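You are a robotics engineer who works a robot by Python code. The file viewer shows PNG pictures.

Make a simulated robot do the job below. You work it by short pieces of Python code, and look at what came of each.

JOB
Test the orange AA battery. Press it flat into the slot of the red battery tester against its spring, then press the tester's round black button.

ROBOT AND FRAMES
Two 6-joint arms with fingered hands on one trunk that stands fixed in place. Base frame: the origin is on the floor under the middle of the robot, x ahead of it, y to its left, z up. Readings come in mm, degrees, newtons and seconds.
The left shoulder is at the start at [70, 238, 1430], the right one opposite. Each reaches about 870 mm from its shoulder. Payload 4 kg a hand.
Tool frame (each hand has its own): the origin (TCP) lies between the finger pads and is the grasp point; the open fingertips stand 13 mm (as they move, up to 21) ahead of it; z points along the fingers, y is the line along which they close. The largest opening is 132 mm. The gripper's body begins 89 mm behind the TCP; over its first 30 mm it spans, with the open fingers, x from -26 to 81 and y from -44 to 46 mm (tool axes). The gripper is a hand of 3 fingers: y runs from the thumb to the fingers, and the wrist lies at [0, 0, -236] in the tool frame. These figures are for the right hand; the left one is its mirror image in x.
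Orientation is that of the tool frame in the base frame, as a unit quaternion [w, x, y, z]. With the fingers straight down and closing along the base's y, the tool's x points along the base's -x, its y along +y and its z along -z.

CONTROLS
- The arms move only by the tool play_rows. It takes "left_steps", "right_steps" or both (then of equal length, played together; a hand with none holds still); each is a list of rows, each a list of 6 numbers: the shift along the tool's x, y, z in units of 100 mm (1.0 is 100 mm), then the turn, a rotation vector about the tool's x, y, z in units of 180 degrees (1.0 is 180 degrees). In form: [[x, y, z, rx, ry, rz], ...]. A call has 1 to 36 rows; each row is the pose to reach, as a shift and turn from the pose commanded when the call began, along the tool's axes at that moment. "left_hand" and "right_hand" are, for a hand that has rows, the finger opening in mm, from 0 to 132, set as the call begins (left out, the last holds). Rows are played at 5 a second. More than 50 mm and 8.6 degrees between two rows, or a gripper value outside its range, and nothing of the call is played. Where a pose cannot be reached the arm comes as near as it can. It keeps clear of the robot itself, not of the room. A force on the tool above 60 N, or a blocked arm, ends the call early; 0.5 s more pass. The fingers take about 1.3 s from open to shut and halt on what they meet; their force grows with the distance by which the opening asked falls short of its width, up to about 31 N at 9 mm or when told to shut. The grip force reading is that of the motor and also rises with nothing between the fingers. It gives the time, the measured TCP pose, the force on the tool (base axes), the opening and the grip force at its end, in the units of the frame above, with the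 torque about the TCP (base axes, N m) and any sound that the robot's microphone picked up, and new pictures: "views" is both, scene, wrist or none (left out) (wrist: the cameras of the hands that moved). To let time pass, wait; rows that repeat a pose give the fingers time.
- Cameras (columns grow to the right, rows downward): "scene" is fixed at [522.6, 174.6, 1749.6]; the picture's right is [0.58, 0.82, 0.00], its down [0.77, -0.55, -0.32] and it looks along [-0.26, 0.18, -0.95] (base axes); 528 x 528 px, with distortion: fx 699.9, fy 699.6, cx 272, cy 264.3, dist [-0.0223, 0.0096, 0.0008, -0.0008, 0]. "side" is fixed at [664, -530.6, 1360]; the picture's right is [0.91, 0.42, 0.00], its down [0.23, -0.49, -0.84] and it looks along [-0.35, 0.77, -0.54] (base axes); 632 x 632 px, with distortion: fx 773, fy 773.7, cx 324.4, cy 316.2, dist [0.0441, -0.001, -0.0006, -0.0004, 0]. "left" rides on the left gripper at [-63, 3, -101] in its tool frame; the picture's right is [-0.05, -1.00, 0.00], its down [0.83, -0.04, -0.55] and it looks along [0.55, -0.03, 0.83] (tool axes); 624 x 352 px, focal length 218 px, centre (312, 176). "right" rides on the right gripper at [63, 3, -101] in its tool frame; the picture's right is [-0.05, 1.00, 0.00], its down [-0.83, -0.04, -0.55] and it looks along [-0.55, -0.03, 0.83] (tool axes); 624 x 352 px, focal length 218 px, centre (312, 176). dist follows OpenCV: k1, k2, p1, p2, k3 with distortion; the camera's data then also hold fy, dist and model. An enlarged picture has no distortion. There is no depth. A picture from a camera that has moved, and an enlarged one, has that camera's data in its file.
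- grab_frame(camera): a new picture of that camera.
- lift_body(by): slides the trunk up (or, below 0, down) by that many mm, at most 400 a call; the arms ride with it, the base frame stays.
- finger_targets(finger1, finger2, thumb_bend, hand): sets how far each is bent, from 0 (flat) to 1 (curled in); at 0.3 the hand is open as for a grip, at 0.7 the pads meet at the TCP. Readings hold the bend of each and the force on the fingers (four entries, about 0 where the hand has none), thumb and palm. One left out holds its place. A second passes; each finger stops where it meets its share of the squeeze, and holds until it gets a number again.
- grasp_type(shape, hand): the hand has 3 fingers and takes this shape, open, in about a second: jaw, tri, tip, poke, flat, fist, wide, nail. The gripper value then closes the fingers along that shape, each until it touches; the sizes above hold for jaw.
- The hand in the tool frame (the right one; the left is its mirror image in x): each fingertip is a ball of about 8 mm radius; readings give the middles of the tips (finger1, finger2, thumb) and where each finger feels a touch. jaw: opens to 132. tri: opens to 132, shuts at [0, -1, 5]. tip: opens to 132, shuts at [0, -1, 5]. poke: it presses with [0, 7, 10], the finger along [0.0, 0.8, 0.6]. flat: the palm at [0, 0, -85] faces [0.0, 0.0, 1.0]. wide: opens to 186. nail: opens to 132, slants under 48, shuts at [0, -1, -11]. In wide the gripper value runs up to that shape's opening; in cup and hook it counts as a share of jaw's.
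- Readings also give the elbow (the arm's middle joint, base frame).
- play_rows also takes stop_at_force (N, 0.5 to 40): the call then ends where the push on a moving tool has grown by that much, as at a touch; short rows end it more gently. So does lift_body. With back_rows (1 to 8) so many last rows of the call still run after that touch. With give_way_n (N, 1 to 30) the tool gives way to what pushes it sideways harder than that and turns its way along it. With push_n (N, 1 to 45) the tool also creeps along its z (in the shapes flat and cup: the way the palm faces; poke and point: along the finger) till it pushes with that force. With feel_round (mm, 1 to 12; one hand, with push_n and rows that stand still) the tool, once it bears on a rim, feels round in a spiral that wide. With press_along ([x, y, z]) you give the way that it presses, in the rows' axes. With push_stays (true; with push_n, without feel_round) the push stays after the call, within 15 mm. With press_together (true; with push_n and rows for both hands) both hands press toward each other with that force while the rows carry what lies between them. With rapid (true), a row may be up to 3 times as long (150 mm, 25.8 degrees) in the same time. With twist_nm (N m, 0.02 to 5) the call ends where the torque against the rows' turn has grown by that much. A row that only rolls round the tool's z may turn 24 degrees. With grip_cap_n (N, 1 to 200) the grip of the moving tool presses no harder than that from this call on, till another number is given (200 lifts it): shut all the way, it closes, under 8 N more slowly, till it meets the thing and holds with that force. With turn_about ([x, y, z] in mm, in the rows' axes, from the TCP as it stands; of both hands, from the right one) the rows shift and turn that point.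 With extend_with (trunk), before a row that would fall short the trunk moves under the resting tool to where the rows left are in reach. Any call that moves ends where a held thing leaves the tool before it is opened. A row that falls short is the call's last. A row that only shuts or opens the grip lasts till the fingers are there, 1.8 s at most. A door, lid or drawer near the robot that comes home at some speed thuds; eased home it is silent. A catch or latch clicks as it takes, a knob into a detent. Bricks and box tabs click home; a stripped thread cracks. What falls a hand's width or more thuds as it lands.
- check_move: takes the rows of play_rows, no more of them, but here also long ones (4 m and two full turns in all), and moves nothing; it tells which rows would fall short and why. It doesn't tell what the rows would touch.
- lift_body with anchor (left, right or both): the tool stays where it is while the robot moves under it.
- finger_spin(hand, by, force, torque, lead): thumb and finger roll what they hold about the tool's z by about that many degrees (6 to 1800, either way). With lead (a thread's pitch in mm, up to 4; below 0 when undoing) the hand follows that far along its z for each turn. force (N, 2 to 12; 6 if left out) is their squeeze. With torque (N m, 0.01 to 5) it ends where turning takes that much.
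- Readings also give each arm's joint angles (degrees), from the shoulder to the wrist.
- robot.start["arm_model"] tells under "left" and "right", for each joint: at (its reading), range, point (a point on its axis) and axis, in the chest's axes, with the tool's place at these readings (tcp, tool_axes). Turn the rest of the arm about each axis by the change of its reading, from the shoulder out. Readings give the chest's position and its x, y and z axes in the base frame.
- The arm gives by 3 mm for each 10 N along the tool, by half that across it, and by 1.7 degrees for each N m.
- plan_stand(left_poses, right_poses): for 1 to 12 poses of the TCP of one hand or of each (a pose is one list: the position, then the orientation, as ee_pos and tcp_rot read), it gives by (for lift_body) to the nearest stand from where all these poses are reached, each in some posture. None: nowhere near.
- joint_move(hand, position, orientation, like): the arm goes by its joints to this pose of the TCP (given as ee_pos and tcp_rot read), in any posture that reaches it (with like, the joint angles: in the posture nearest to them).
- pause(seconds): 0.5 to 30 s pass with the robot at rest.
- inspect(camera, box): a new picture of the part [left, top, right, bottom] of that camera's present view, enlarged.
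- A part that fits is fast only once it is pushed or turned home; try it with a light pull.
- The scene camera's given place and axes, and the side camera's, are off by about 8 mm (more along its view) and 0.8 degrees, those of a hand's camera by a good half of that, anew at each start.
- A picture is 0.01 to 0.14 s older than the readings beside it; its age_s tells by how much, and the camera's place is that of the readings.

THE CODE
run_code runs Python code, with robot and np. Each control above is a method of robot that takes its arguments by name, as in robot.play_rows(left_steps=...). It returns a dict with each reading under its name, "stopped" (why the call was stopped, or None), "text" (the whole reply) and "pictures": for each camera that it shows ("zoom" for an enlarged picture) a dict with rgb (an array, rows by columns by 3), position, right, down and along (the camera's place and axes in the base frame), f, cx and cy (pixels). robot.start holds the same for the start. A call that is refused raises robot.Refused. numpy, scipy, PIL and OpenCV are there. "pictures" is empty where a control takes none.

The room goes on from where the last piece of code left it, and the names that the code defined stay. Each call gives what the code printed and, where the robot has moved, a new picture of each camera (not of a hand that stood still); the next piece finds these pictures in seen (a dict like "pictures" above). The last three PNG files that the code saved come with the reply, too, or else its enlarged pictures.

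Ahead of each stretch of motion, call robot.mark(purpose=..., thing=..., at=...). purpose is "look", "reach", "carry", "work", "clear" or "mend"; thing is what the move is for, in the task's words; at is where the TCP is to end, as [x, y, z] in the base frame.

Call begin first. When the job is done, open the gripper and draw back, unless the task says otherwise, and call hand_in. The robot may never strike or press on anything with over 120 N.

Request:
begin()

```text
The code runs in /workdir/runs/start0.
time_s: 0.0
left_ee_pos: [341.1, 388.5, 983.9]
left_tcp_rot: [-0.001, 0.0, 1.0, 0.001]
left_wrist_force: [-1.2, 0.3, -0.6]
left_torque: [-0.01, 0.0, -0.02]
left_grip_width: 131.9
left_gripper_force: 0.1
left_shape: jaw
left_bend: [0.3, 0.3, 0.3]
left_finger forces: [0.1, 0.0, 0.1, 0.0, 0.1, 0.0]
left_fingertips: [[-12.1, 74.2, 4.8], [11.9, 74.1, 4.9], [-0.6, -75.4, 4.2]]
left_joint angles: [-17.3, 51.6, 0.0, 119.5, 48.4, -91.8, 112.7]
left_elbow: [38.2, 487.1, 1230.8]
right_ee_pos: [433.7, -237.6, 902.8]
right_tcp_rot: [0.0, 0.0, 1.0, 0.0]
right_wrist_force: [1.8, -0.4, 0.4]
right_torque: [0.0, -0.01, 0.02]
right_grip_width: 131.9
right_gripper_force: 0.0
right_shape: jaw
right_bend: [0.3, 0.3, 0.3]
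right_finger forces: [0.0, 0.1, 0.0, 0.1, 0.0, 0.0]
right_fingertips: [[11.7, 73.6, 4.6], [-12.0, 73.4, 4.7], [0.2, -74.4, 4.2]]
right_joint angles: [2.8, 0.1, 0.0, 97.8, 0.1, -100.5, -90.0]
right_elbow: [116.6, -237.1, 1111.7]
trunk travel left (down, up): [-875.0, 65.0]
chest position: [2.8, 1.2, 1428.5]
chest axes: [[1.0, 0.0, -0.0015], [0.0, 1.0, -0.0008], [0.0015, 0.0008, 1.0]]
at 0 s; pictures: scene, right, left, side
```

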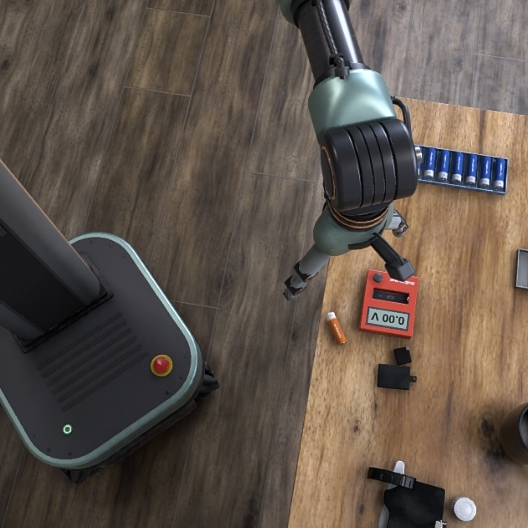

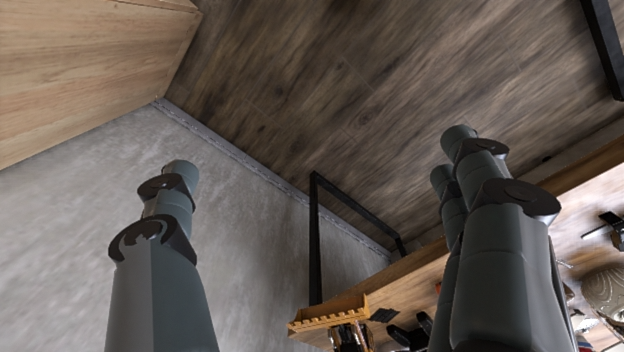

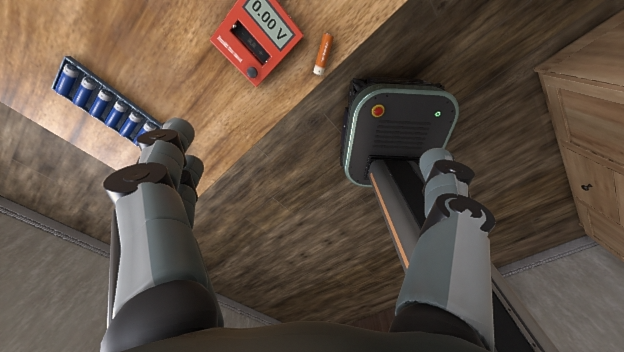

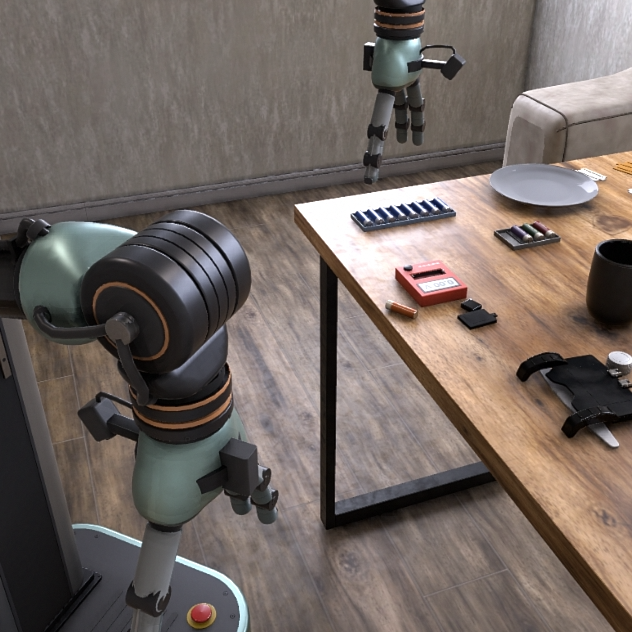

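```python
import numpy as np, cv2
from PIL import Image
S=robot.start
print(S.keys())
for k,v in S['pictures'].items():
    print(k,{a:(b if a!='rgb' else b.shape) for a,b in v.items()})
z1=robot.inspect(camera='scene',box=[320,255,430,365])
z2=robot.inspect(camera='side',box=[375,240,485,350])
z3=robot.inspect(camera='left',box=[200,0,350,100])
for i,z in enumerate([z1,z2,z3]):
    p=z['pictures']['zoom']; print({a:(b if a!='rgb' else b.shape) for a,b in p.items()})
    Image.fromarray(p['rgb']).save(f'z{i}.png')
print(S['arm_model'])
```

```text
dict_keys(['stopped', 'text', 'time_s', 'left_ee_pos', 'left_tcp_rot', 'left_wrist_force', 'left_torque', 'left_grip_width', 'left_gripper_force', 'left_shape', 'left_bend', 'left_finger forces', 'left_fingertips', 'left_joint angles', 'left_elbow', 'right_ee_pos', 'right_tcp_rot', 'right_wrist_force', 'right_torque', 'right_grip_width', 'right_gripper_force', 'right_shape', 'right_bend', 'right_finger forces', 'right_fingertips', 'right_joint angles', 'right_elbow', 'trunk travel left (down, up)', 'chest position', 'chest axes', 'pictures', 'arm_model'])
scene {'position': array([ 522.6,  174.6, 1749.6]), 'right': array([0.5785, 0.8157, 0.    ]), 'down': array([ 0.7739, -0.5489, -0.316 ]), 'along': array([-0.2577,  0.1828, -0.9488]), 'f': 699.9, 'cx': 272.0, 'cy': 264.3, 'fy': 699.6, 'dist': array([-0.0223,  0.0096,  0.0008, -0.0008,  0.    ]), 'model': 'radial', 'age_s': 0.038, 'rgb': (528, 528, 3)}
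right {'position': array([ 372. , -233.3, 1001.7]), 'right': array([5.130e-02, 9.987e-01, 7.000e-04]), 'down': array([ 0.8311, -0.0432,  0.5544]), 'along': array([ 0.5536, -0.0279, -0.8323]), 'f': 217.9, 'cx': 312.0, 'cy': 176.0, 'age_s': 0.018, 'rgb': (352, 624, 3)}
left {'position': array([ 402.7,  392.8, 1083.3]), 'right': array([ 5.190e-02, -9.987e-01, -4.000e-04]), 'down': array([-0.8301, -0.0434,  0.5559]), 'along': array([-0.5551, -0.0285, -0.8313]), 'f': 217.9, 'cx': 312.0, 'cy': 176.0, 'age_s': 0.023, 'rgb': (352, 624, 3)}
side {'position': array([ 664. , -530.6, 1360. ]), 'right': array([0.9086, 0.4177, 0.    ]), 'down': array([ 0.2254, -0.4902, -0.842 ]), 'along': array([-0.3517,  0.765 , -0.5395]), 'f': 773.0, 'cx': 324.4, 'cy': 316.2, 'fy': 773.7, 'dist': array([ 0.0441, -0.001 , -0.0006, -0.0004,  0.    ]), 'model': 'radial', 'age_s': 0.042, 'rgb': (632, 632, 3)}
{'position': array([ 522.6,  174.6, 1749.6]), 'right': array([0.5785, 0.8157, 0.    ]), 'down': array([ 0.7739, -0.5489, -0.316 ]), 'along': array([-0.2577,  0.1828, -0.9488]), 'f': 3350.4, 'cx': -229.7, 'cy': 44.7, 'age_s': 0.038, 'rgb': (528, 528, 3)}
{'position': array([ 664. , -530.6, 1360. ]), 'right': array([0.9086, 0.4177, 0.    ]), 'down': array([ 0.2254, -0.4902, -0.842 ]), 'along': array([-0.3517,  0.765 , -0.5395]), 'f': 4448.8, 'cx': -291.0, 'cy': 437.7, 'age_s': 0.042, 'rgb': (632, 632, 3)}
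{'position': array([ 402.7,  392.8, 1083.3]), 'right': array([ 5.190e-02, -9.987e-01, -4.000e-04]), 'down': array([-0.8301, -0.0434,  0.5559]), 'along': array([-0.5551, -0.0285, -0.8313]), 'f': 766.9, 'cx': 442.2, 'cy': 619.5, 'age_s': 0.023, 'rgb': (352, 624, 3)}
{'left': {'at': [-17.35, 51.59, 0.0, 119.45, 48.44, -91.81, 112.68], 'range': [[-66.0, 170.0], [-23.0, 147.0], [0.0, 0.0], [2.0, 144.0], [-164.0, 164.0], [-115.0, 115.0], [-172.0, 172.0]], 'point': [[67.8, 166.7, 0.7], [67.8, 236.5, 0.7], [50.1, 311.9, -56.3], [37.3, 487.8, -198.1], [139.7, 469.4, -214.6], [337.5, 386.7, -207.5], [337.6, 386.7, -262.5]], 'axis': [[0.0, -1.0, -0.0008], [0.955, 0.0002, -0.2967], [0.0, 0.0, 0.0], [-0.2325, -0.6207, -0.7488], [-0.9222, 0.3853, -0.0331], [-0.3855, -0.9227, -0.0015], [-0.002, -0.0008, 1.0]], 'slides': [False, False, False, False, False, False, False], 'tcp': [337.9, 386.9, -443.8], 'tool_axes': [[-1.0, 0.0, -0.002], [0.0, 1.0, 0.0008], [0.002, 0.0008, -1.0]]}, 'right': {'at': [2.78, 0.06, 0.0, 97.79, 0.14, -100.53, -89.96], 'range': [[-66.0, 170.0], [-23.0, 147.0], [0.0, 0.0], [2.0, 144.0], [-164.0, 164.0], [-115.0, 115.0], [-172.0, 172.0]], 'point': [[67.8, -169.1, 0.4], [67.8, -238.9, 0.3], [72.6, -238.9, -95.7], [113.7, -238.9, -318.3], [218.5, -238.9, -329.0], [429.3, -238.9, -289.3], [429.4, -238.8, -344.3]], 'axis': [[0.0, -1.0, -0.0008], [-0.9987, 0.0, -0.05], [0.0, 0.0, 0.0], [-0.0001, -1.0, 0.0002], [0.9827, 0.0, 0.185], [0.0004, -1.0, -0.0021], [0.0022, 0.0021, -1.0]], 'slides': [False, False, False, False, False, False, False], 'tcp': [429.8, -238.4, -525.7], 'tool_axes': [[-1.0, 0.0004, -0.0022], [0.0004, 1.0, 0.0021], [0.0022, 0.0021, -1.0]]}}
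at 0 s; pictures: z0.png, z1.png, z2.png
```

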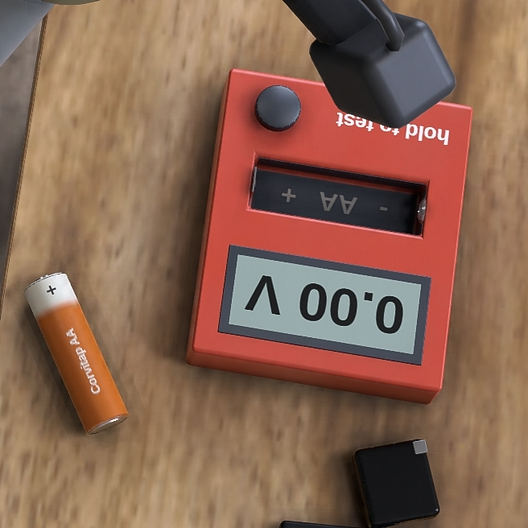

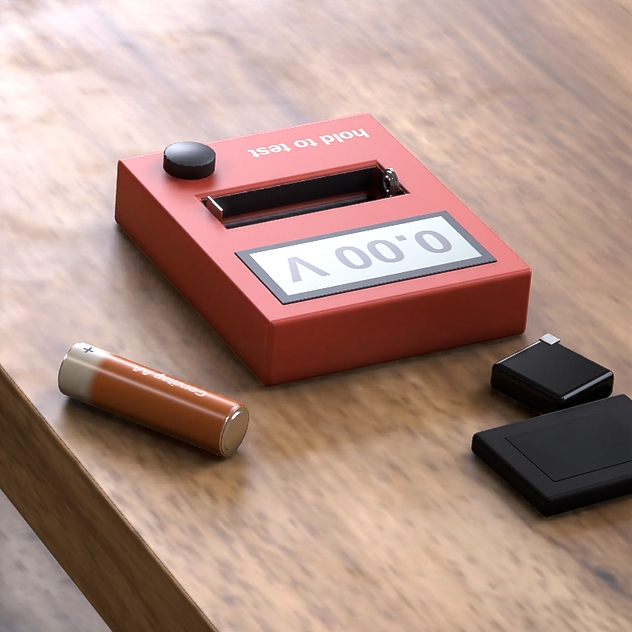

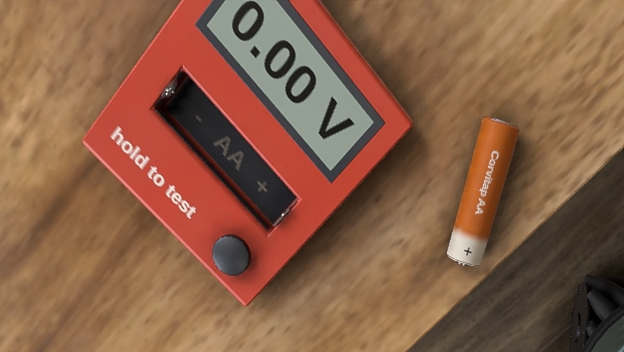

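```python
P0=z1['pictures']['zoom'];P1=z2['pictures']['zoom'];P2=z3['pictures']['zoom']
def ray(p,uv):
    u,v=uv
    if 'dist' in p and p.get('dist') is not None:
        K=np.array([[p['f'],0,p['cx']],[0,p.get('fy',p['f']),p['cy']],[0,0,1]])
        x,y=cv2.undistortPoints(np.array([[[u,v]]],float),K,np.array(p['dist'],float))[0,0]
    else:
        x=(u-p['cx'])/p['f'];y=(v-p['cy'])/p['f']
    d=x*np.array(p['right'])+y*np.array(p['down'])+np.array(p['along'])
    return np.array(p['position'],float),d/np.linalg.norm(d)
def tri(obs):
    A=np.zeros((3,3));b=np.zeros(3);R=[]
    for p,uv in obs:
        o,d=ray(p,uv);M=np.eye(3)-np.outer(d,d);A+=M;b+=M@o;R.append((o,M))
    X=np.linalg.solve(A,b)
    return X,[round(float(np.linalg.norm(M@(X-o))),1) for o,M in R]
def onz(p,uv,z):
    o,d=ray(p,uv);return o+d*(z-o[2])/d[2]
def proj(p,X):
    d=np.array(X)-p['position'];w=d@p['along']
    return np.array([p['cx']+p['f']*(d@p['right'])/w,p['cy']+p['f']*(d@p['down'])/w])
np.set_printoptions(precision=1,suppress=True)
pts={'button':[(277,105),(189,153),(231,256)],
'cornerA(btn)':[(231,69),(119,160),(247,305)],
'cornerB':[(472,106),(387,113),(83,141)],
'cornerD':[(189,350),(272,321),(412,121)],
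'slot1':[(254,152),(195,194),(268,236)],
'slot2':[(431,178),(378,161),(150,107)],
'slot3':[(423,237),(410,193),(183,67)],
'slot4':[(246,209),(226,229),(302,198)],
'dispV1':[(229,244),(234,252),(332,183)],
'dispV2':[(218,331),(282,305),(385,123)],
}
for k,v in pts.items():
    print(k,tri(list(zip([P0,P1,P2],v))), tri(list(zip([P0,P1],v[:2])))[0], tri(list(zip([P1,P2],v[1:])))[0])
a=robot.inspect(camera='side',box=[402,257,452,291])['pictures']['zoom']
b=robot.inspect(camera='scene',box=[365,278,417,314])['pictures']['zoom']
c=robot.inspect(camera='left',box=[222,12,282,82])['pictures']['zoom']
for i,p in enumerate([a,b,c]): Image.fromarray(p['rgb']).save(f'z{i}.png')
```

```text
button (array([355.2, 468.8, 784.2]), [10.8, 9.1, 3.0]) [354.6 472.7 781.7] [351.1 464.5 785.9]
cornerA(btn) (array([337.3, 465.7, 779.4]), [10.9, 9.6, 3.0]) [336.3 469.8 776.6] [333.2 461.5 780.8]
cornerB (array([390.3, 518. , 779.8]), [9.7, 4.8, 5.9]) [391.3 522.7 778.1] [387.1 511.4 783.7]
cornerD (array([399.4, 404.2, 778.9]), [9.7, 8.1, 1.9]) [399.7 405.9 777.6] [395.1 401.8 779.8]
slot1 (array([361.9, 455.6, 780.2]), [10.9, 9.3, 2.7]) [361.5 459.  777.8] [357.6 451.7 781.6]
slot2 (array([399.2, 493.3, 779.6]), [11.3, 8.2, 4.4]) [399.3 497.9 777.2] [395.1 487.  783.1]
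slot3 (array([411.6, 480.6, 779.2]), [11.4, 7.8, 4.4]) [412.3 484.3 777.5] [407.  475.3 782.2]
slot4 (array([374.6, 443. , 779.3]), [10.8, 8.9, 2.7]) [374.4 446.3 776.9] [370.3 439.2 780.7]
dispV1 (array([380.2, 432.3, 779.5]), [10.8, 8.6, 2.8]) [380.2 435.4 777.2] [375.7 428.8 780.8]
dispV2 (array([399. , 414. , 778.2]), [10.8, 8.3, 2.9]) [399.4 416.6 776.3] [394.4 410.9 779.4]
at 0 s; pictures: z0.png, z1.png, z2.png
```

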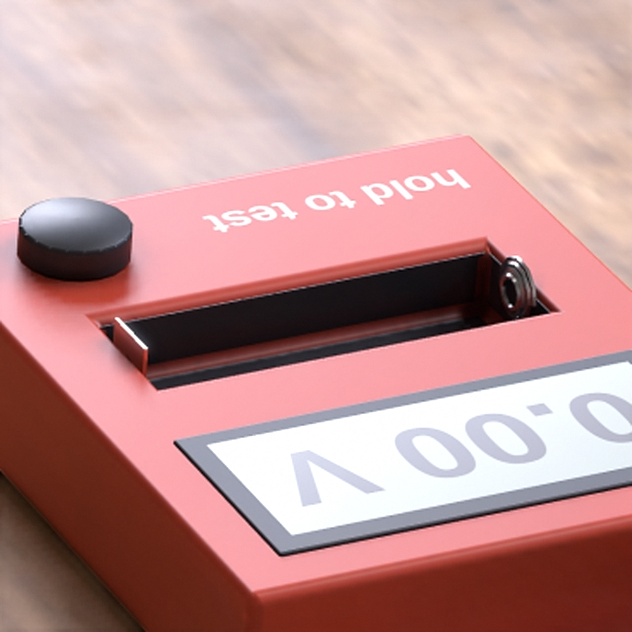

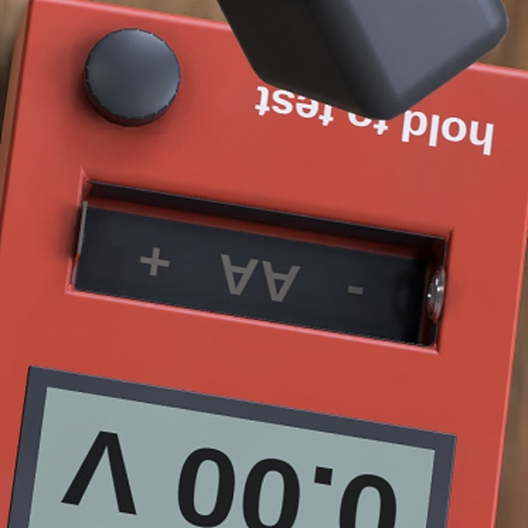

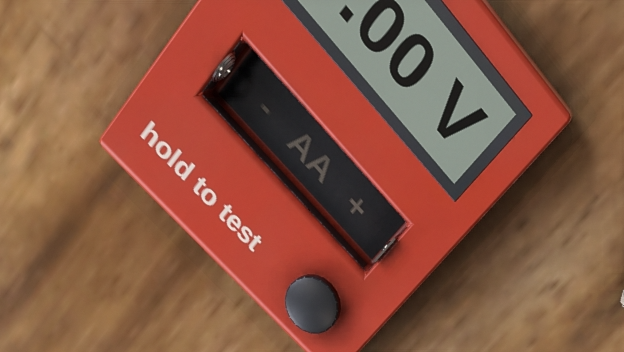

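```python
Za,Zb,Zc=a,b,c
for k,v in {'plus':[(45,277),(72,366),(464,263)],'minus':[(107,424),(235,430),(501,121)]}.items():
    print(k,tri(list(zip([P0,P1,P2],v))), tri(list(zip([P0,P1],v[:2])))[0], tri(list(zip([P1,P2],v[1:])))[0], onz(P2,v[2],767))
d=robot.inspect(camera='side',box=[355,70,445,190])['pictures']['zoom']
e=robot.inspect(camera='scene',box=[270,190,430,310])['pictures']['zoom']
f=robot.inspect(camera='side',box=[380,288,425,328])['pictures']['zoom']
for i,p in enumerate([d,e,f]): Image.fromarray(p['rgb']).save(f'z{i}.png')
Zd,Ze,Zf=d,e,f
```

```text
plus (array([354.6, 384.3, 765.4]), [10.4, 8.8, 2.3]) [354.1 387.4 762.5] [350.2 381.2 765.7] [354.  382.1 767. ]
minus (array([401.1, 373.7, 764.4]), [10.1, 8.2, 2.1]) [401.6 375.5 763. ] [396.6 371.4 765.2] [399.6 372.4 767. ]
at 0 s; pictures: z0.png, z1.png, z2.png
```

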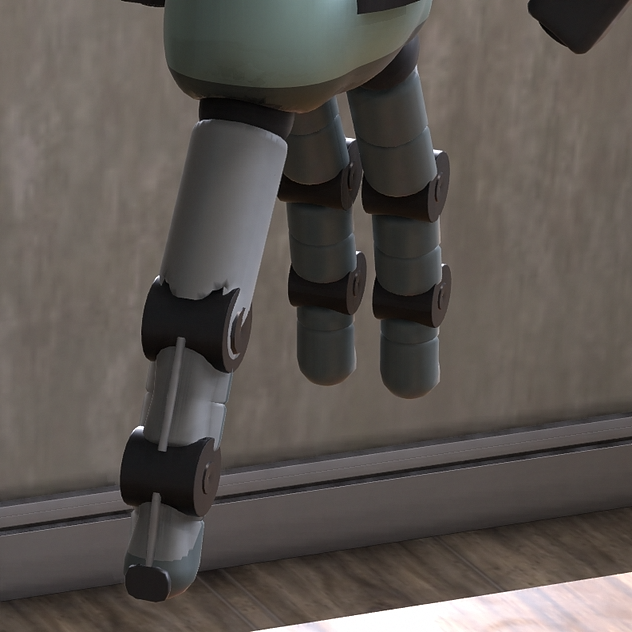

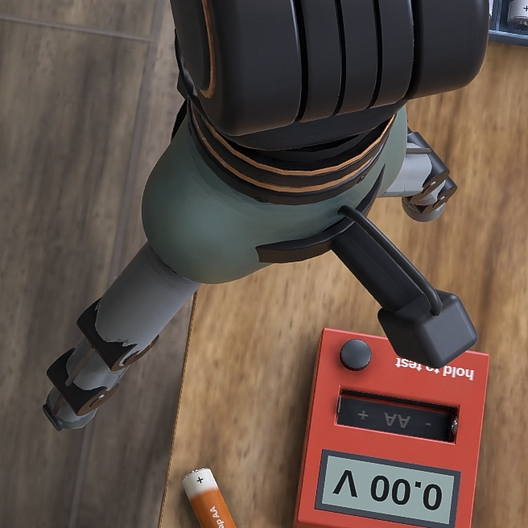

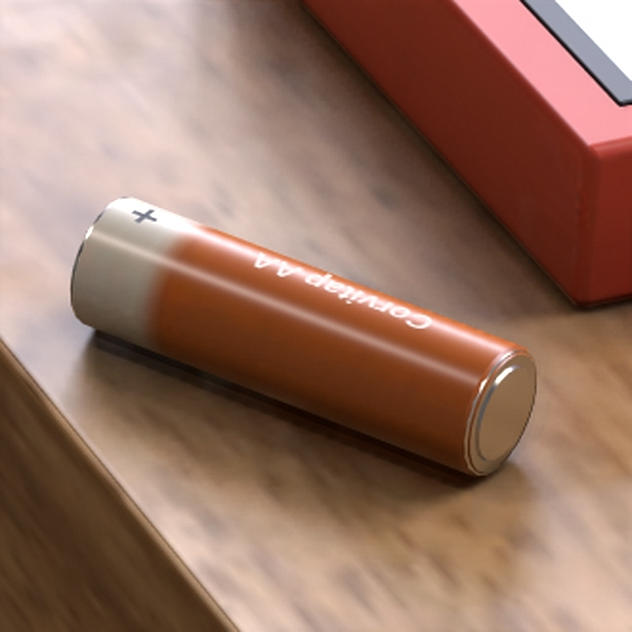

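```python
from scipy.spatial.transform import Rotation as Rot, Slerp
def Rq(q): return Rot.from_quat([q[1],q[2],q[3],q[0]]).as_matrix()
R0=np.diag([-1.,1,-1])
def Ryaw(y): return Rot.from_euler('z',y,degrees=True).as_matrix()@R0
def yaw_of(R): return np.degrees(np.arctan2(-R[1,0],-R[0,0]))
last=S
def pose(r=None):
    r=r or last
    return np.array(r['left_ee_pos'],float),Rq(r['left_tcp_rot'])
def rows_to(poses,p0,Rr):
    out=[]
    for p,R in poses:
        out.append(list(Rr.T@(np.array(p)-p0)/100)+list(Rot.from_matrix(Rr.T@R).as_rotvec()/np.pi))
    return [[float(x) for x in r] for r in out]
def ease(n):
    t=np.arange(1,n+1)/n
    return 0.5*t+0.5*(3*t**2-2*t**3)
def line(p0,Ra,p1,Rb,n):
    sl=Slerp([0,1],Rot.from_matrix([Ra,Rb]))
    return [(p0+(np.array(p1)-p0)*s,sl(min(s,1)).as_matrix()) for s in ease(n)]
def show(r):
    for k in ['stopped','time_s','left_ee_pos','left_tcp_rot','left_wrist_force','left_torque','left_grip_width','left_gripper_force','left_bend','left_finger forces','left_fingertips','left_joint angles']:
        print(k,r.get(k))
p0,Rr=pose()
print(robot.plan_stand(left_poses=[[374,379,772]+list(np.roll(Rot.from_matrix(Ryaw(167.3)).as_quat(),1)),[387,468,795]+list(np.roll(Rot.from_matrix(Ryaw(225.3)).as_quat(),1))])['text'])
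path=line(p0,Rr,[358,384,890],Ryaw(-68),11)
full=path+line(np.array([358.,384,890]),Ryaw(-68),[374,379,775],Ryaw(-192.7),5)
print(robot.check_move(left_steps=rows_to(full,p0,Rr))['text'])
```

```text
by: -100.0
left hand would fall short: row 16 (row 16: joint 6 at its end (1 is at the shoulder); short by 3.0 mm and 81.0 degrees; another posture of the arm reaches the last pose; with extend_with the robot looks for a place from which the rows are in reach)
left fingertips at the last pose, as now bent (base frame): [[345.0, 308.0, 771.0], [369.0, 303.0, 771.0], [390.0, 451.0, 771.0]]
at 0 s; pictures: scene, side
```

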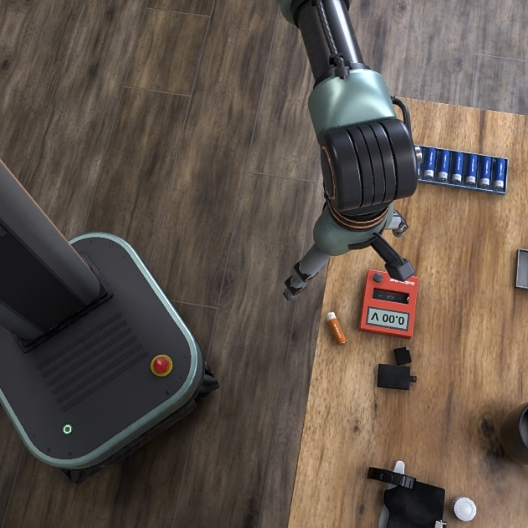

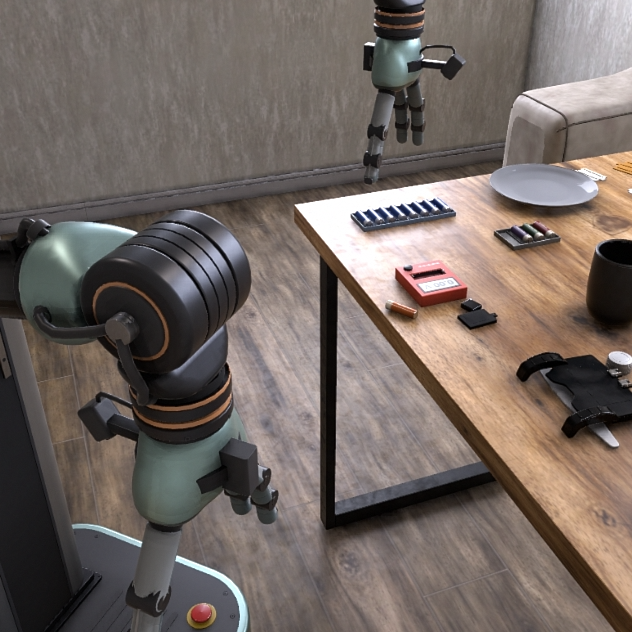

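```python
def yrow(p,yaw,p0,y0):
    Rr=Ryaw(y0)
    return [float(x) for x in Rr.T@(np.array(p)-p0)/100]+[0,0,-(yaw-y0)/180]
p0,Rr=pose()
rows=[yrow([358,384,890],-68,p0,0),yrow([370,380,830],-160,p0,0),yrow([374,379,772],-192.7,p0,0),yrow([374,379,830],-192.7,p0,0),yrow([387,468,830],-134.7,p0,0),yrow([387,468,790],-134.7,p0,0),yrow([355,469,790],-134.7,p0,0)]
print(robot.check_move(left_steps=rows)['text'])
AM=S['arm_model']['left']
def fk(q,chest=None):
    chest=np.array(S['chest position']) if chest is None else chest
    p=np.array(AM['tcp']);R=np.array(AM['tool_axes']).T
    for i in range(6,-1,-1):
        ax=np.array(AM['axis'][i])
        if np.linalg.norm(ax)<.5: continue
        Q=Rot.from_rotvec(ax/np.linalg.norm(ax)*np.radians(q[i]-AM['at'][i])).as_matrix();c=np.array(AM['point'][i])
        p=c+Q@(p-c);R=Q@R
    return p+chest,R
from scipy.optimize import least_squares
def ik(p,R,q0,chest=None):
    idx=[0,1,3,4,5,6]
    def f(x):
        q=np.zeros(7);q[idx]=x;a,b=fk(q,chest)
        return np.r_[a-p,200*Rot.from_matrix(b.T@R).as_rotvec()]
    s=least_squares(f,np.array(q0)[idx]);q=np.zeros(7);q[idx]=s.x
    return q,np.linalg.norm(s.fun)
q=AM['at']
for p,y in [([358,384,890],-68),([370,380,830],-160),([374,379,772],-192.7),([387,468,790],-134.7)]:
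    q,e=ik(np.array(p),Ryaw(y),q);print(q,e)
```

```text
every row is in reach
left fingertips at the last pose, as now bent (base frame): [[398.0, 408.0, 785.0], [415.0, 425.0, 785.0], [300.0, 521.0, 786.0]]
[-12.1  31.7   0.  103.1  30.9 -89.2  28.8] 6.516535665538593e-13
[ -7.8  24.    0.   90.2  24.  -82.4 -69.9] 9.338478330070296e-11
[  -3.7   19.4    0.    76.1   20.3  -73.3 -107.5] 4.83154558518736e-12
[  0.7  29.4   0.   67.7  31.3 -71.5 -56.1] 7.087123409040011e-10
at 0 s; pictures: scene, side
```

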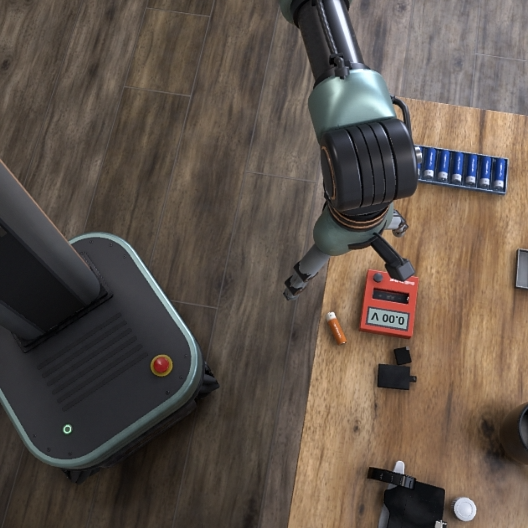

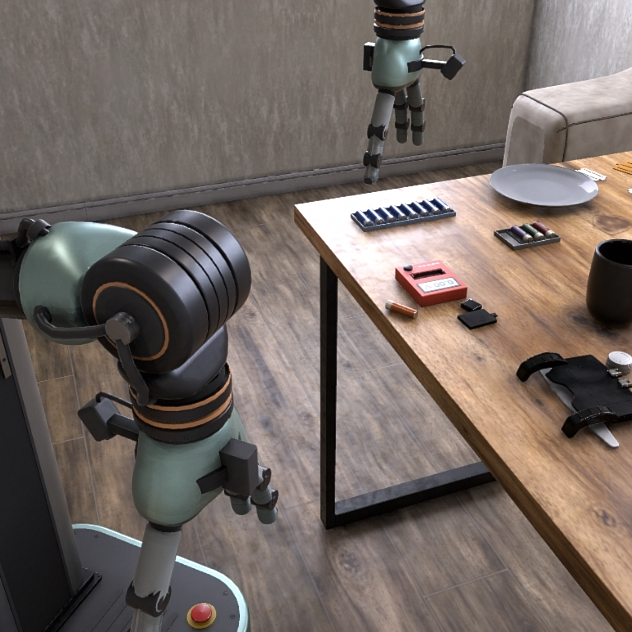

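```python
L0=robot.inspect(camera='left',box=[190,0,350,90])['pictures']['zoom']
L0b=robot.inspect(camera='left',box=[90,100,250,220])['pictures']['zoom']
L0c=robot.inspect(camera='left',box=[380,130,540,250])['pictures']['zoom']
pose0=pose(S)
robot.mark(purpose='reach',thing='orange AA battery',at=[374,379,773])
p0,Rr=pose()
rows=[yrow(p0+(np.array([360,384,880])-p0)*s,-68*s,p0,0) for s in ease(11)]
last=robot.play_rows(left_steps=rows,left_hand=26)
show(last)
pose1=pose()
g=robot.inspect(camera='side',box=[335,170,465,300])['pictures']['zoom']
Image.fromarray(g['rgb']).save('z0.png')
```

```text
stopped None
time_s 3.5
left_ee_pos [358.6, 384.3, 881.3]
left_tcp_rot [-0.001, 0.558, 0.83, -0.001]
left_wrist_force [0.0, -0.4, -0.2]
left_torque [0.0, -0.03, -0.01]
left_grip_width 26.5
left_gripper_force 0.1
left_bend [0.62, 0.62, 0.62]
left_finger forces [0.1, 0.1, 0.0, 0.0, 0.0, 0.0]
left_fingertips [[-12.8, 20.9, 3.8], [12.1, 20.9, 6.0], [0.1, -22.4, 3.9]]
left_joint angles [-11.7, 30.6, 0.0, 101.6, 30.0, -88.4, 28.1]
at 3 s; pictures: scene, left, side, z0.png
```

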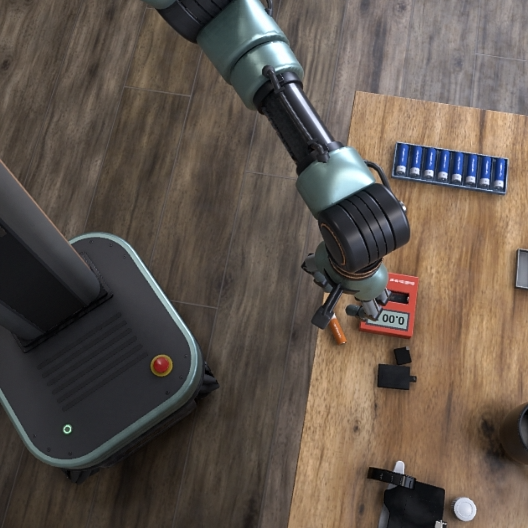

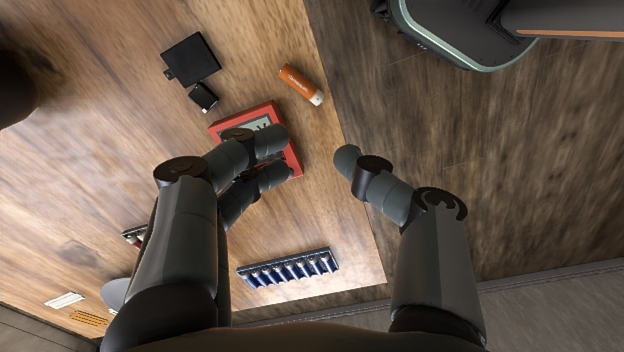

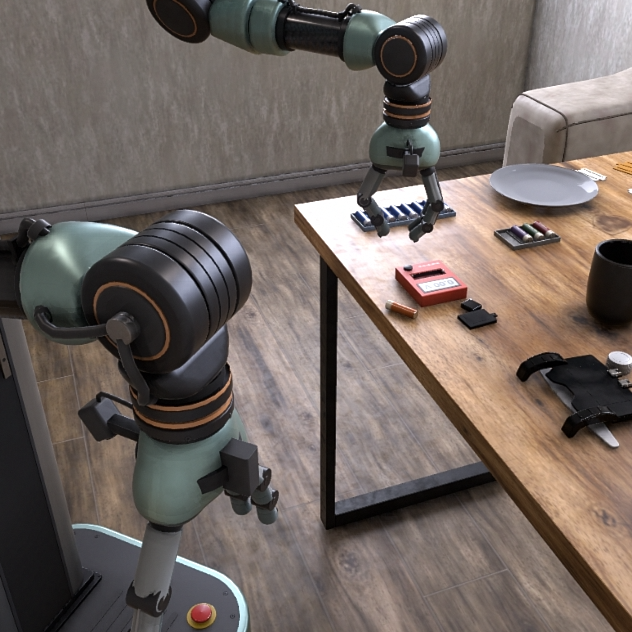

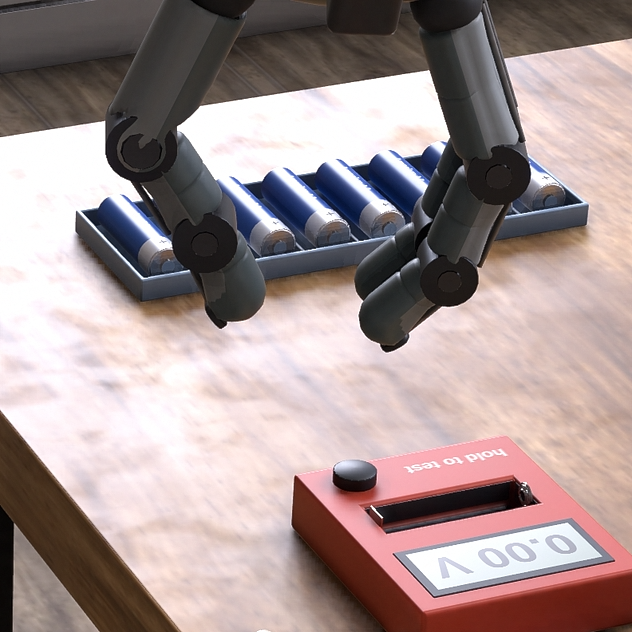

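```python
G1=g
L1=robot.inspect(camera='left',box=[190,50,350,140])['pictures']['zoom']
L1b=robot.inspect(camera='left',box=[220,110,380,200])['pictures']['zoom']
L1f=robot.grab_frame(camera='left')['pictures']['left']
def sv(p,name,s=1):
    im=Image.fromarray(p['rgb'])
    if s!=1: im=im.resize((int(im.width*s),int(im.height*s)),Image.LANCZOS)
    im.save(name)
sv(L1,'z0.png',2);sv(L1b,'z1.png',2);sv(L0,'z2.png',2)
for p in (L0,L1): print({a:(b if a!='rgb' else b.shape) for a,b in p.items()})
```

```text
{'position': array([ 402.7,  392.8, 1083.3]), 'right': array([ 0.1, -1. , -0. ]), 'down': array([-0.8, -0. ,  0.6]), 'along': array([-0.6, -0. , -0.8]), 'f': 849.7, 'cx': 475.8, 'cy': 686.4, 'age_s': 0.023, 'rgb': (352, 624, 3)}
{'position': array([385.5, 328. , 981.9]), 'right': array([-0.9, -0.4,  0. ]), 'down': array([-0.4,  0.8,  0.6]), 'along': array([-0.2,  0.5, -0.8]), 'f': 849.7, 'cx': 475.8, 'cy': 491.9, 'age_s': 0.02, 'rgb': (352, 624, 3)}
at 3 s; pictures: z0.png, z1.png, z2.png
```

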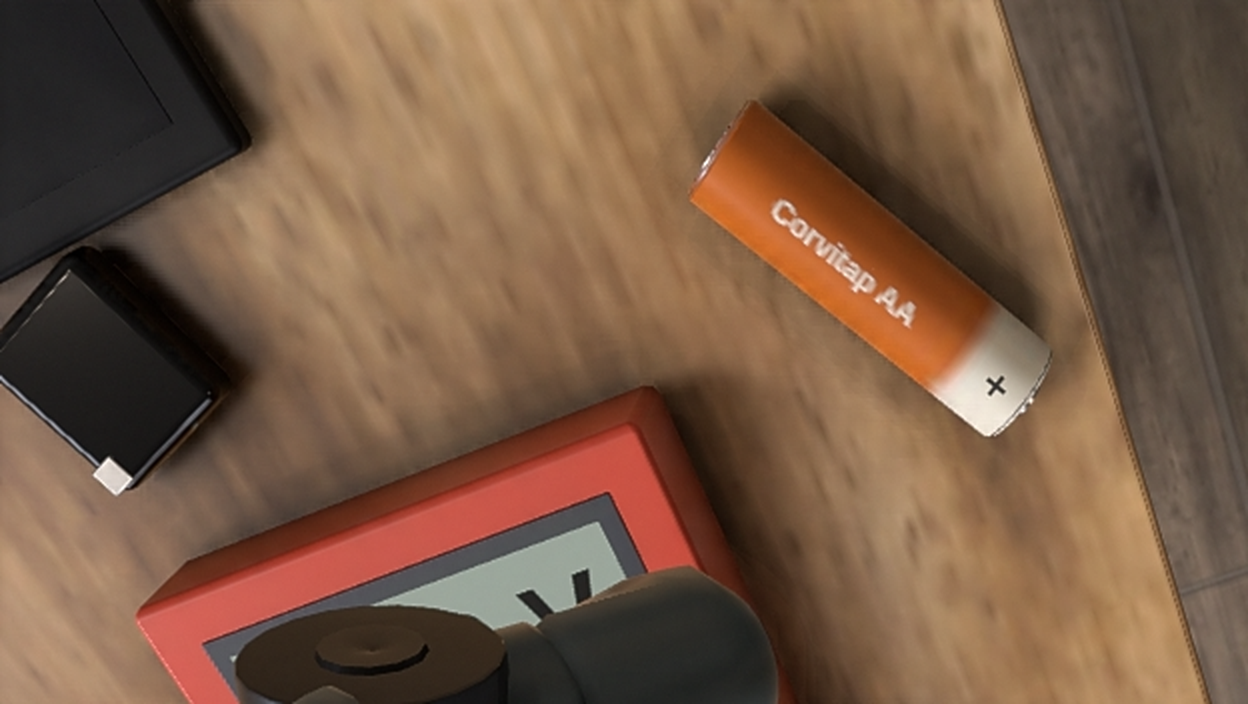

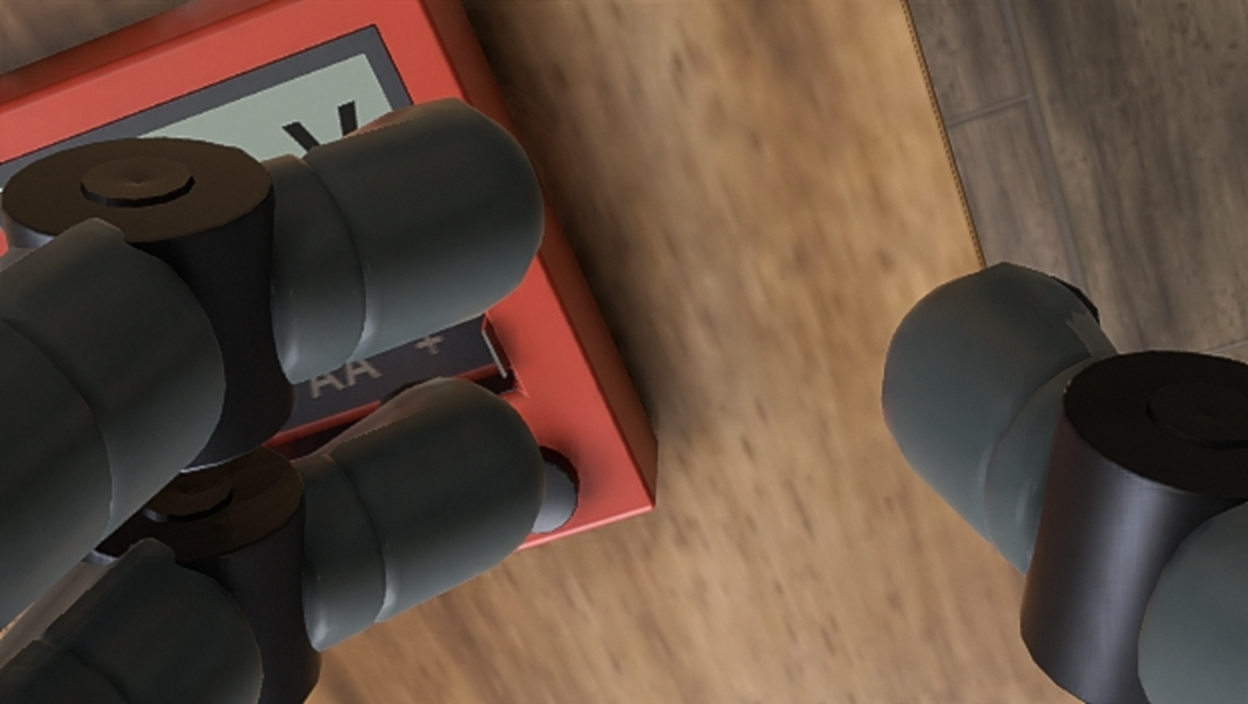

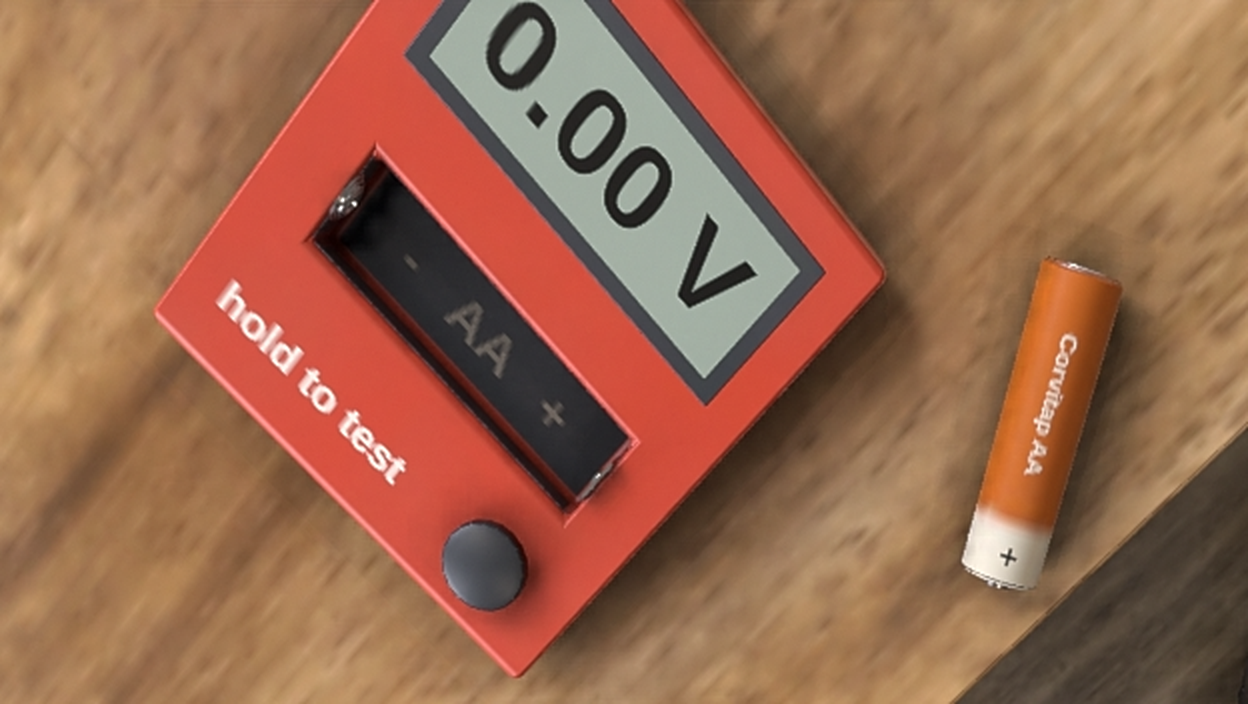

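```python
OBS=[] # (cam, pic, name, uv, sigma_px)
def add(cam,p,d,s=1,sig=1.0):
    for k,uv in d.items(): OBS.append((cam,p,k,(np.array(uv,float)+0.5)/s-0.5,sig))
add('left',L0,{'bat+':(1008,557),'dD':(825,272),'dDi':(799,272),'dP':(706,405),'dPi':(703,378),'dM':(405,54),'dot':(537,116),'f+':(553,413),'f-':(411,262),'sPB':(566,527),'sMB':(303,240),'sMD':(377,143),'sPD':(640,442),'btn':(484,566),'A':(516,676),'B':(156,314),'D':(884,273)},2)
add('left',L1,{'bat+':(996,386),'dD':(609,492),'dDi':(598,521),'dC':(203,643),'D':(634,422),'Db':(651,387),'C':(137,613),'Cb':(187,562),'cube':(113,476)},2)
add('left',L1b,{'f+':(429,343),'sPB':(527,396),'A':(654,507)},2)
add('scene',P0,{'bat+':(53,290),'dD':(218,331),'dDi':(228,323),'dP':(229,244),'dPi':(237,254),'dM':(431,277),'dC':(421,365),'dot':(368,326),'f+':(289,195),'f-':(383,209),'cube':(420,446),'btn':(277,105),'A':(231,69),'B':(472,106),'D':(189,350),'C':(442,389)},1,1.5)
add('scene',Zb,{'sPB':(81,167),'sMB':(453,229),'sMD':(439,353),'sPD':(65,294),'f+':(154,262),'f-':(356,290),'btn':(133,73),'dP':(29,366),'dM':(457,435)},1,2)
add('side',P1,{'bat+':(88,349),'dD':(282,305),'dP':(234,252),'dM':(446,210),'dC':(497,261),'cube':(550,339),'D':(272,321),'Db':(268,385),'C':(530,268),'Cb':(526,332),'A':(119,160),'B':(387,113),'btn':(189,152)},1,1.5)
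add('side',Za,{'sPB':(82,315),'sMB':(487,237),'sMD':(561,312),'sPD':(157,390),'dP':(173,440),'dD':(279,556),'btn':(75,221),'B':(468,136)},1,2)
KN={}
def tipw(ps,t): return ps[0]+ps[1]@np.array(t)
KN['t1_f1']=tipw(pose1,[-12,21.2,5]);KN['t1_f2']=tipw(pose1,[12,21.2,5]);KN['t1_th']=tipw(pose1,[0,-22.2,4])
KN['t0_f1']=tipw(pose0,[-12,74,5]);KN['t0_f2']=tipw(pose0,[12,74,5]);KN['t0_th']=tipw(pose0,[0,-75,4])
add('side',G1,{'t1_th':(236,293),'t1_f1':(388,316),'t1_f2':(383,283)},1,4)
add('side',Zd,{'t0_f1':(410,369),'t0_f2':(326,357),'t0_th':(163,566)},1,5)
add('left',L1b,{'t1_f1':(436,207),'t1_f2':(444,482),'t1_th':(992,380)},2,6)
CAMS=['left','scene','side']
def corr(p,x):
    B=np.array([p['right'],p['down'],p['along']],float).T
    U,_,Vt=np.linalg.svd(B);B=U@Vt
    q=dict(p);q['position']=np.array(p['position'])+B@x[:3]
    B2=B@Rot.from_rotvec(np.radians(x[3:6])).as_matrix()
    q['right'],q['down'],q['along']=B2.T
    return q
def BA(verbose=True):
    names=sorted({o[2] for o in OBS if o[2] not in KN})
    X0=[tri([(o[1],o[3]) for o in OBS if o[2]==n])[0] for n in names]
    lp=sorted({tuple(np.round(o[1]['position'],1)) for o in OBS if o[0]=='left'})
    nl=len(lp)
    def res(x,det=False):
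        C={c:x[6*i:6*i+6] for i,c in enumerate(CAMS)}
        E=x[18:18+6*nl].reshape(-1,6)
        X=dict(zip(names,x[18+6*nl:].reshape(-1,3)));X.update(KN)
        r=[]
        for cam,p,n,uv,s in OBS:
            c=C[cam]
            if cam=='left': c=c+E[lp.index(tuple(np.round(p['position'],1)))]
            r.append((proj(corr(p,c),X[n])-uv)/s)
        if det: return C,X,np.array(r),dict(zip(lp,E))
        pr=[C['left']/[3,3,3,.35,.35,.35],C['scene']/[6,6,10,.6,.6,.6],C['side']/[6,6,10,.6,.6,.6],(E/[.3,.3,.3,.08,.08,.08]).ravel()]
        return np.concatenate(r+pr)
    s=least_squares(res,np.r_[np.zeros(18+6*nl),np.ravel(X0)],loss='soft_l1',f_scale=2)
    C,X,r,E=res(s.x,True)
    if verbose:
        for c in C: print(c,np.round(C[c],2).tolist())
        print('E',[np.round(e,2).tolist() for e in E.values()])
        for n in names: print(n,X[n])
        print('rms',np.sqrt((r**2).mean()),[(o[0],o[2],np.round(e,1).tolist()) for o,e in zip(OBS,r) if np.abs(e).max()>1.8])
    return C,X,E
C,X,E=BA()
```

```text
left [0.69, 3.99, -7.15, -0.67, 0.15, 0.05]
scene [-6.12, -1.81, -6.77, 0.28, -0.6, 0.07]
side [-1.39, -0.8, 4.22, -0.38, 0.18, 0.23]
E [[-0.1, -0.07, 0.03, 0.0, -0.0, -0.04], [0.1, 0.11, -0.07, -0.03, 0.01, 0.04]]
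A [330.1 465.3 770.4]
B [382.9 518.2 770.1]
C [446.4 454.  771.2]
Cb [446.8 454.  752. ]
D [394.  401.  771.7]
Db [394.2 401.9 752.2]
bat+ [353.5 378.8 765.8]
btn [348.8 468.  775.7]
cube [456.  441.7 759.5]
dC [437.4 454.2 771.2]
dD [393.8 410.8 771.2]
dDi [393.8 414.7 772.5]
dM [417.9 473.6 771.5]
dP [374.4 430.  771.6]
dPi [378.2 430.5 770.5]
dot [412.9 465.9 711.9]
f+ [371.3 456.7 763.5]
f- [391.4 478.6 761. ]
sMB [393.6 492.5 771.3]
sMD [406.8 479.4 770.8]
sPB [355.  454.5 771.2]
sPD [368.7 441.1 771.2]
rms 1.120647956843135 [('scene', 'D', [2.4, -0.0]), ('side', 'B', [-12.8, 0.2])]
at 3 s; pictures: none, as the robot has not moved
```

```python
robot.mark(purpose='reach',thing='orange AA battery',at=[370,375,766])
p0=np.array([360.,384,880]);y0=-68
tgt=np.array([370,375,812.]);y1=-192.7
rows=[yrow(p0+(tgt-p0)*s,y0+(y1-y0)*s,p0,y0) for s in ease(19)]
last=robot.play_rows(left_steps=rows,left_hand=23)
show(last)
pose2=pose();print(yaw_of(pose2[1]))
cmd=(tgt.copy(),y1)
L2=robot.inspect(camera='left',box=[230,70,390,160])['pictures']['zoom']
L2f=robot.grab_frame(camera='left')['pictures']['left']
G2=robot.inspect(camera='side',box=[360,220,470,330])['pictures']['zoom']
sv(L2,'z0.png',2);sv(L2f,'z1.png',2);sv(G2,'z2.png')
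```

```text
stopped None
time_s 7.6
left_ee_pos [368.3, 373.8, 812.3]
left_tcp_rot [-0.001, 0.994, -0.11, -0.002]
left_wrist_force [-0.4, 0.1, 0.5]
left_torque [0.01, -0.02, -0.02]
left_grip_width 22.6
left_gripper_force 0.2
left_bend [0.63, 0.63, 0.63]
left_finger forces [0.0, 0.1, 0.1, 0.1, 0.0, 0.0]
left_fingertips [[-11.4, 19.0, 5.1], [11.3, 19.1, 5.1], [-0.6, -20.8, 3.8]]
left_joint angles [-7.2, 21.8, 0.0, 87.3, 21.9, -80.4, -103.6]
167.37041718093772
at 8 s; pictures: scene, left, side, z0.png, z1.png, z2.png
```

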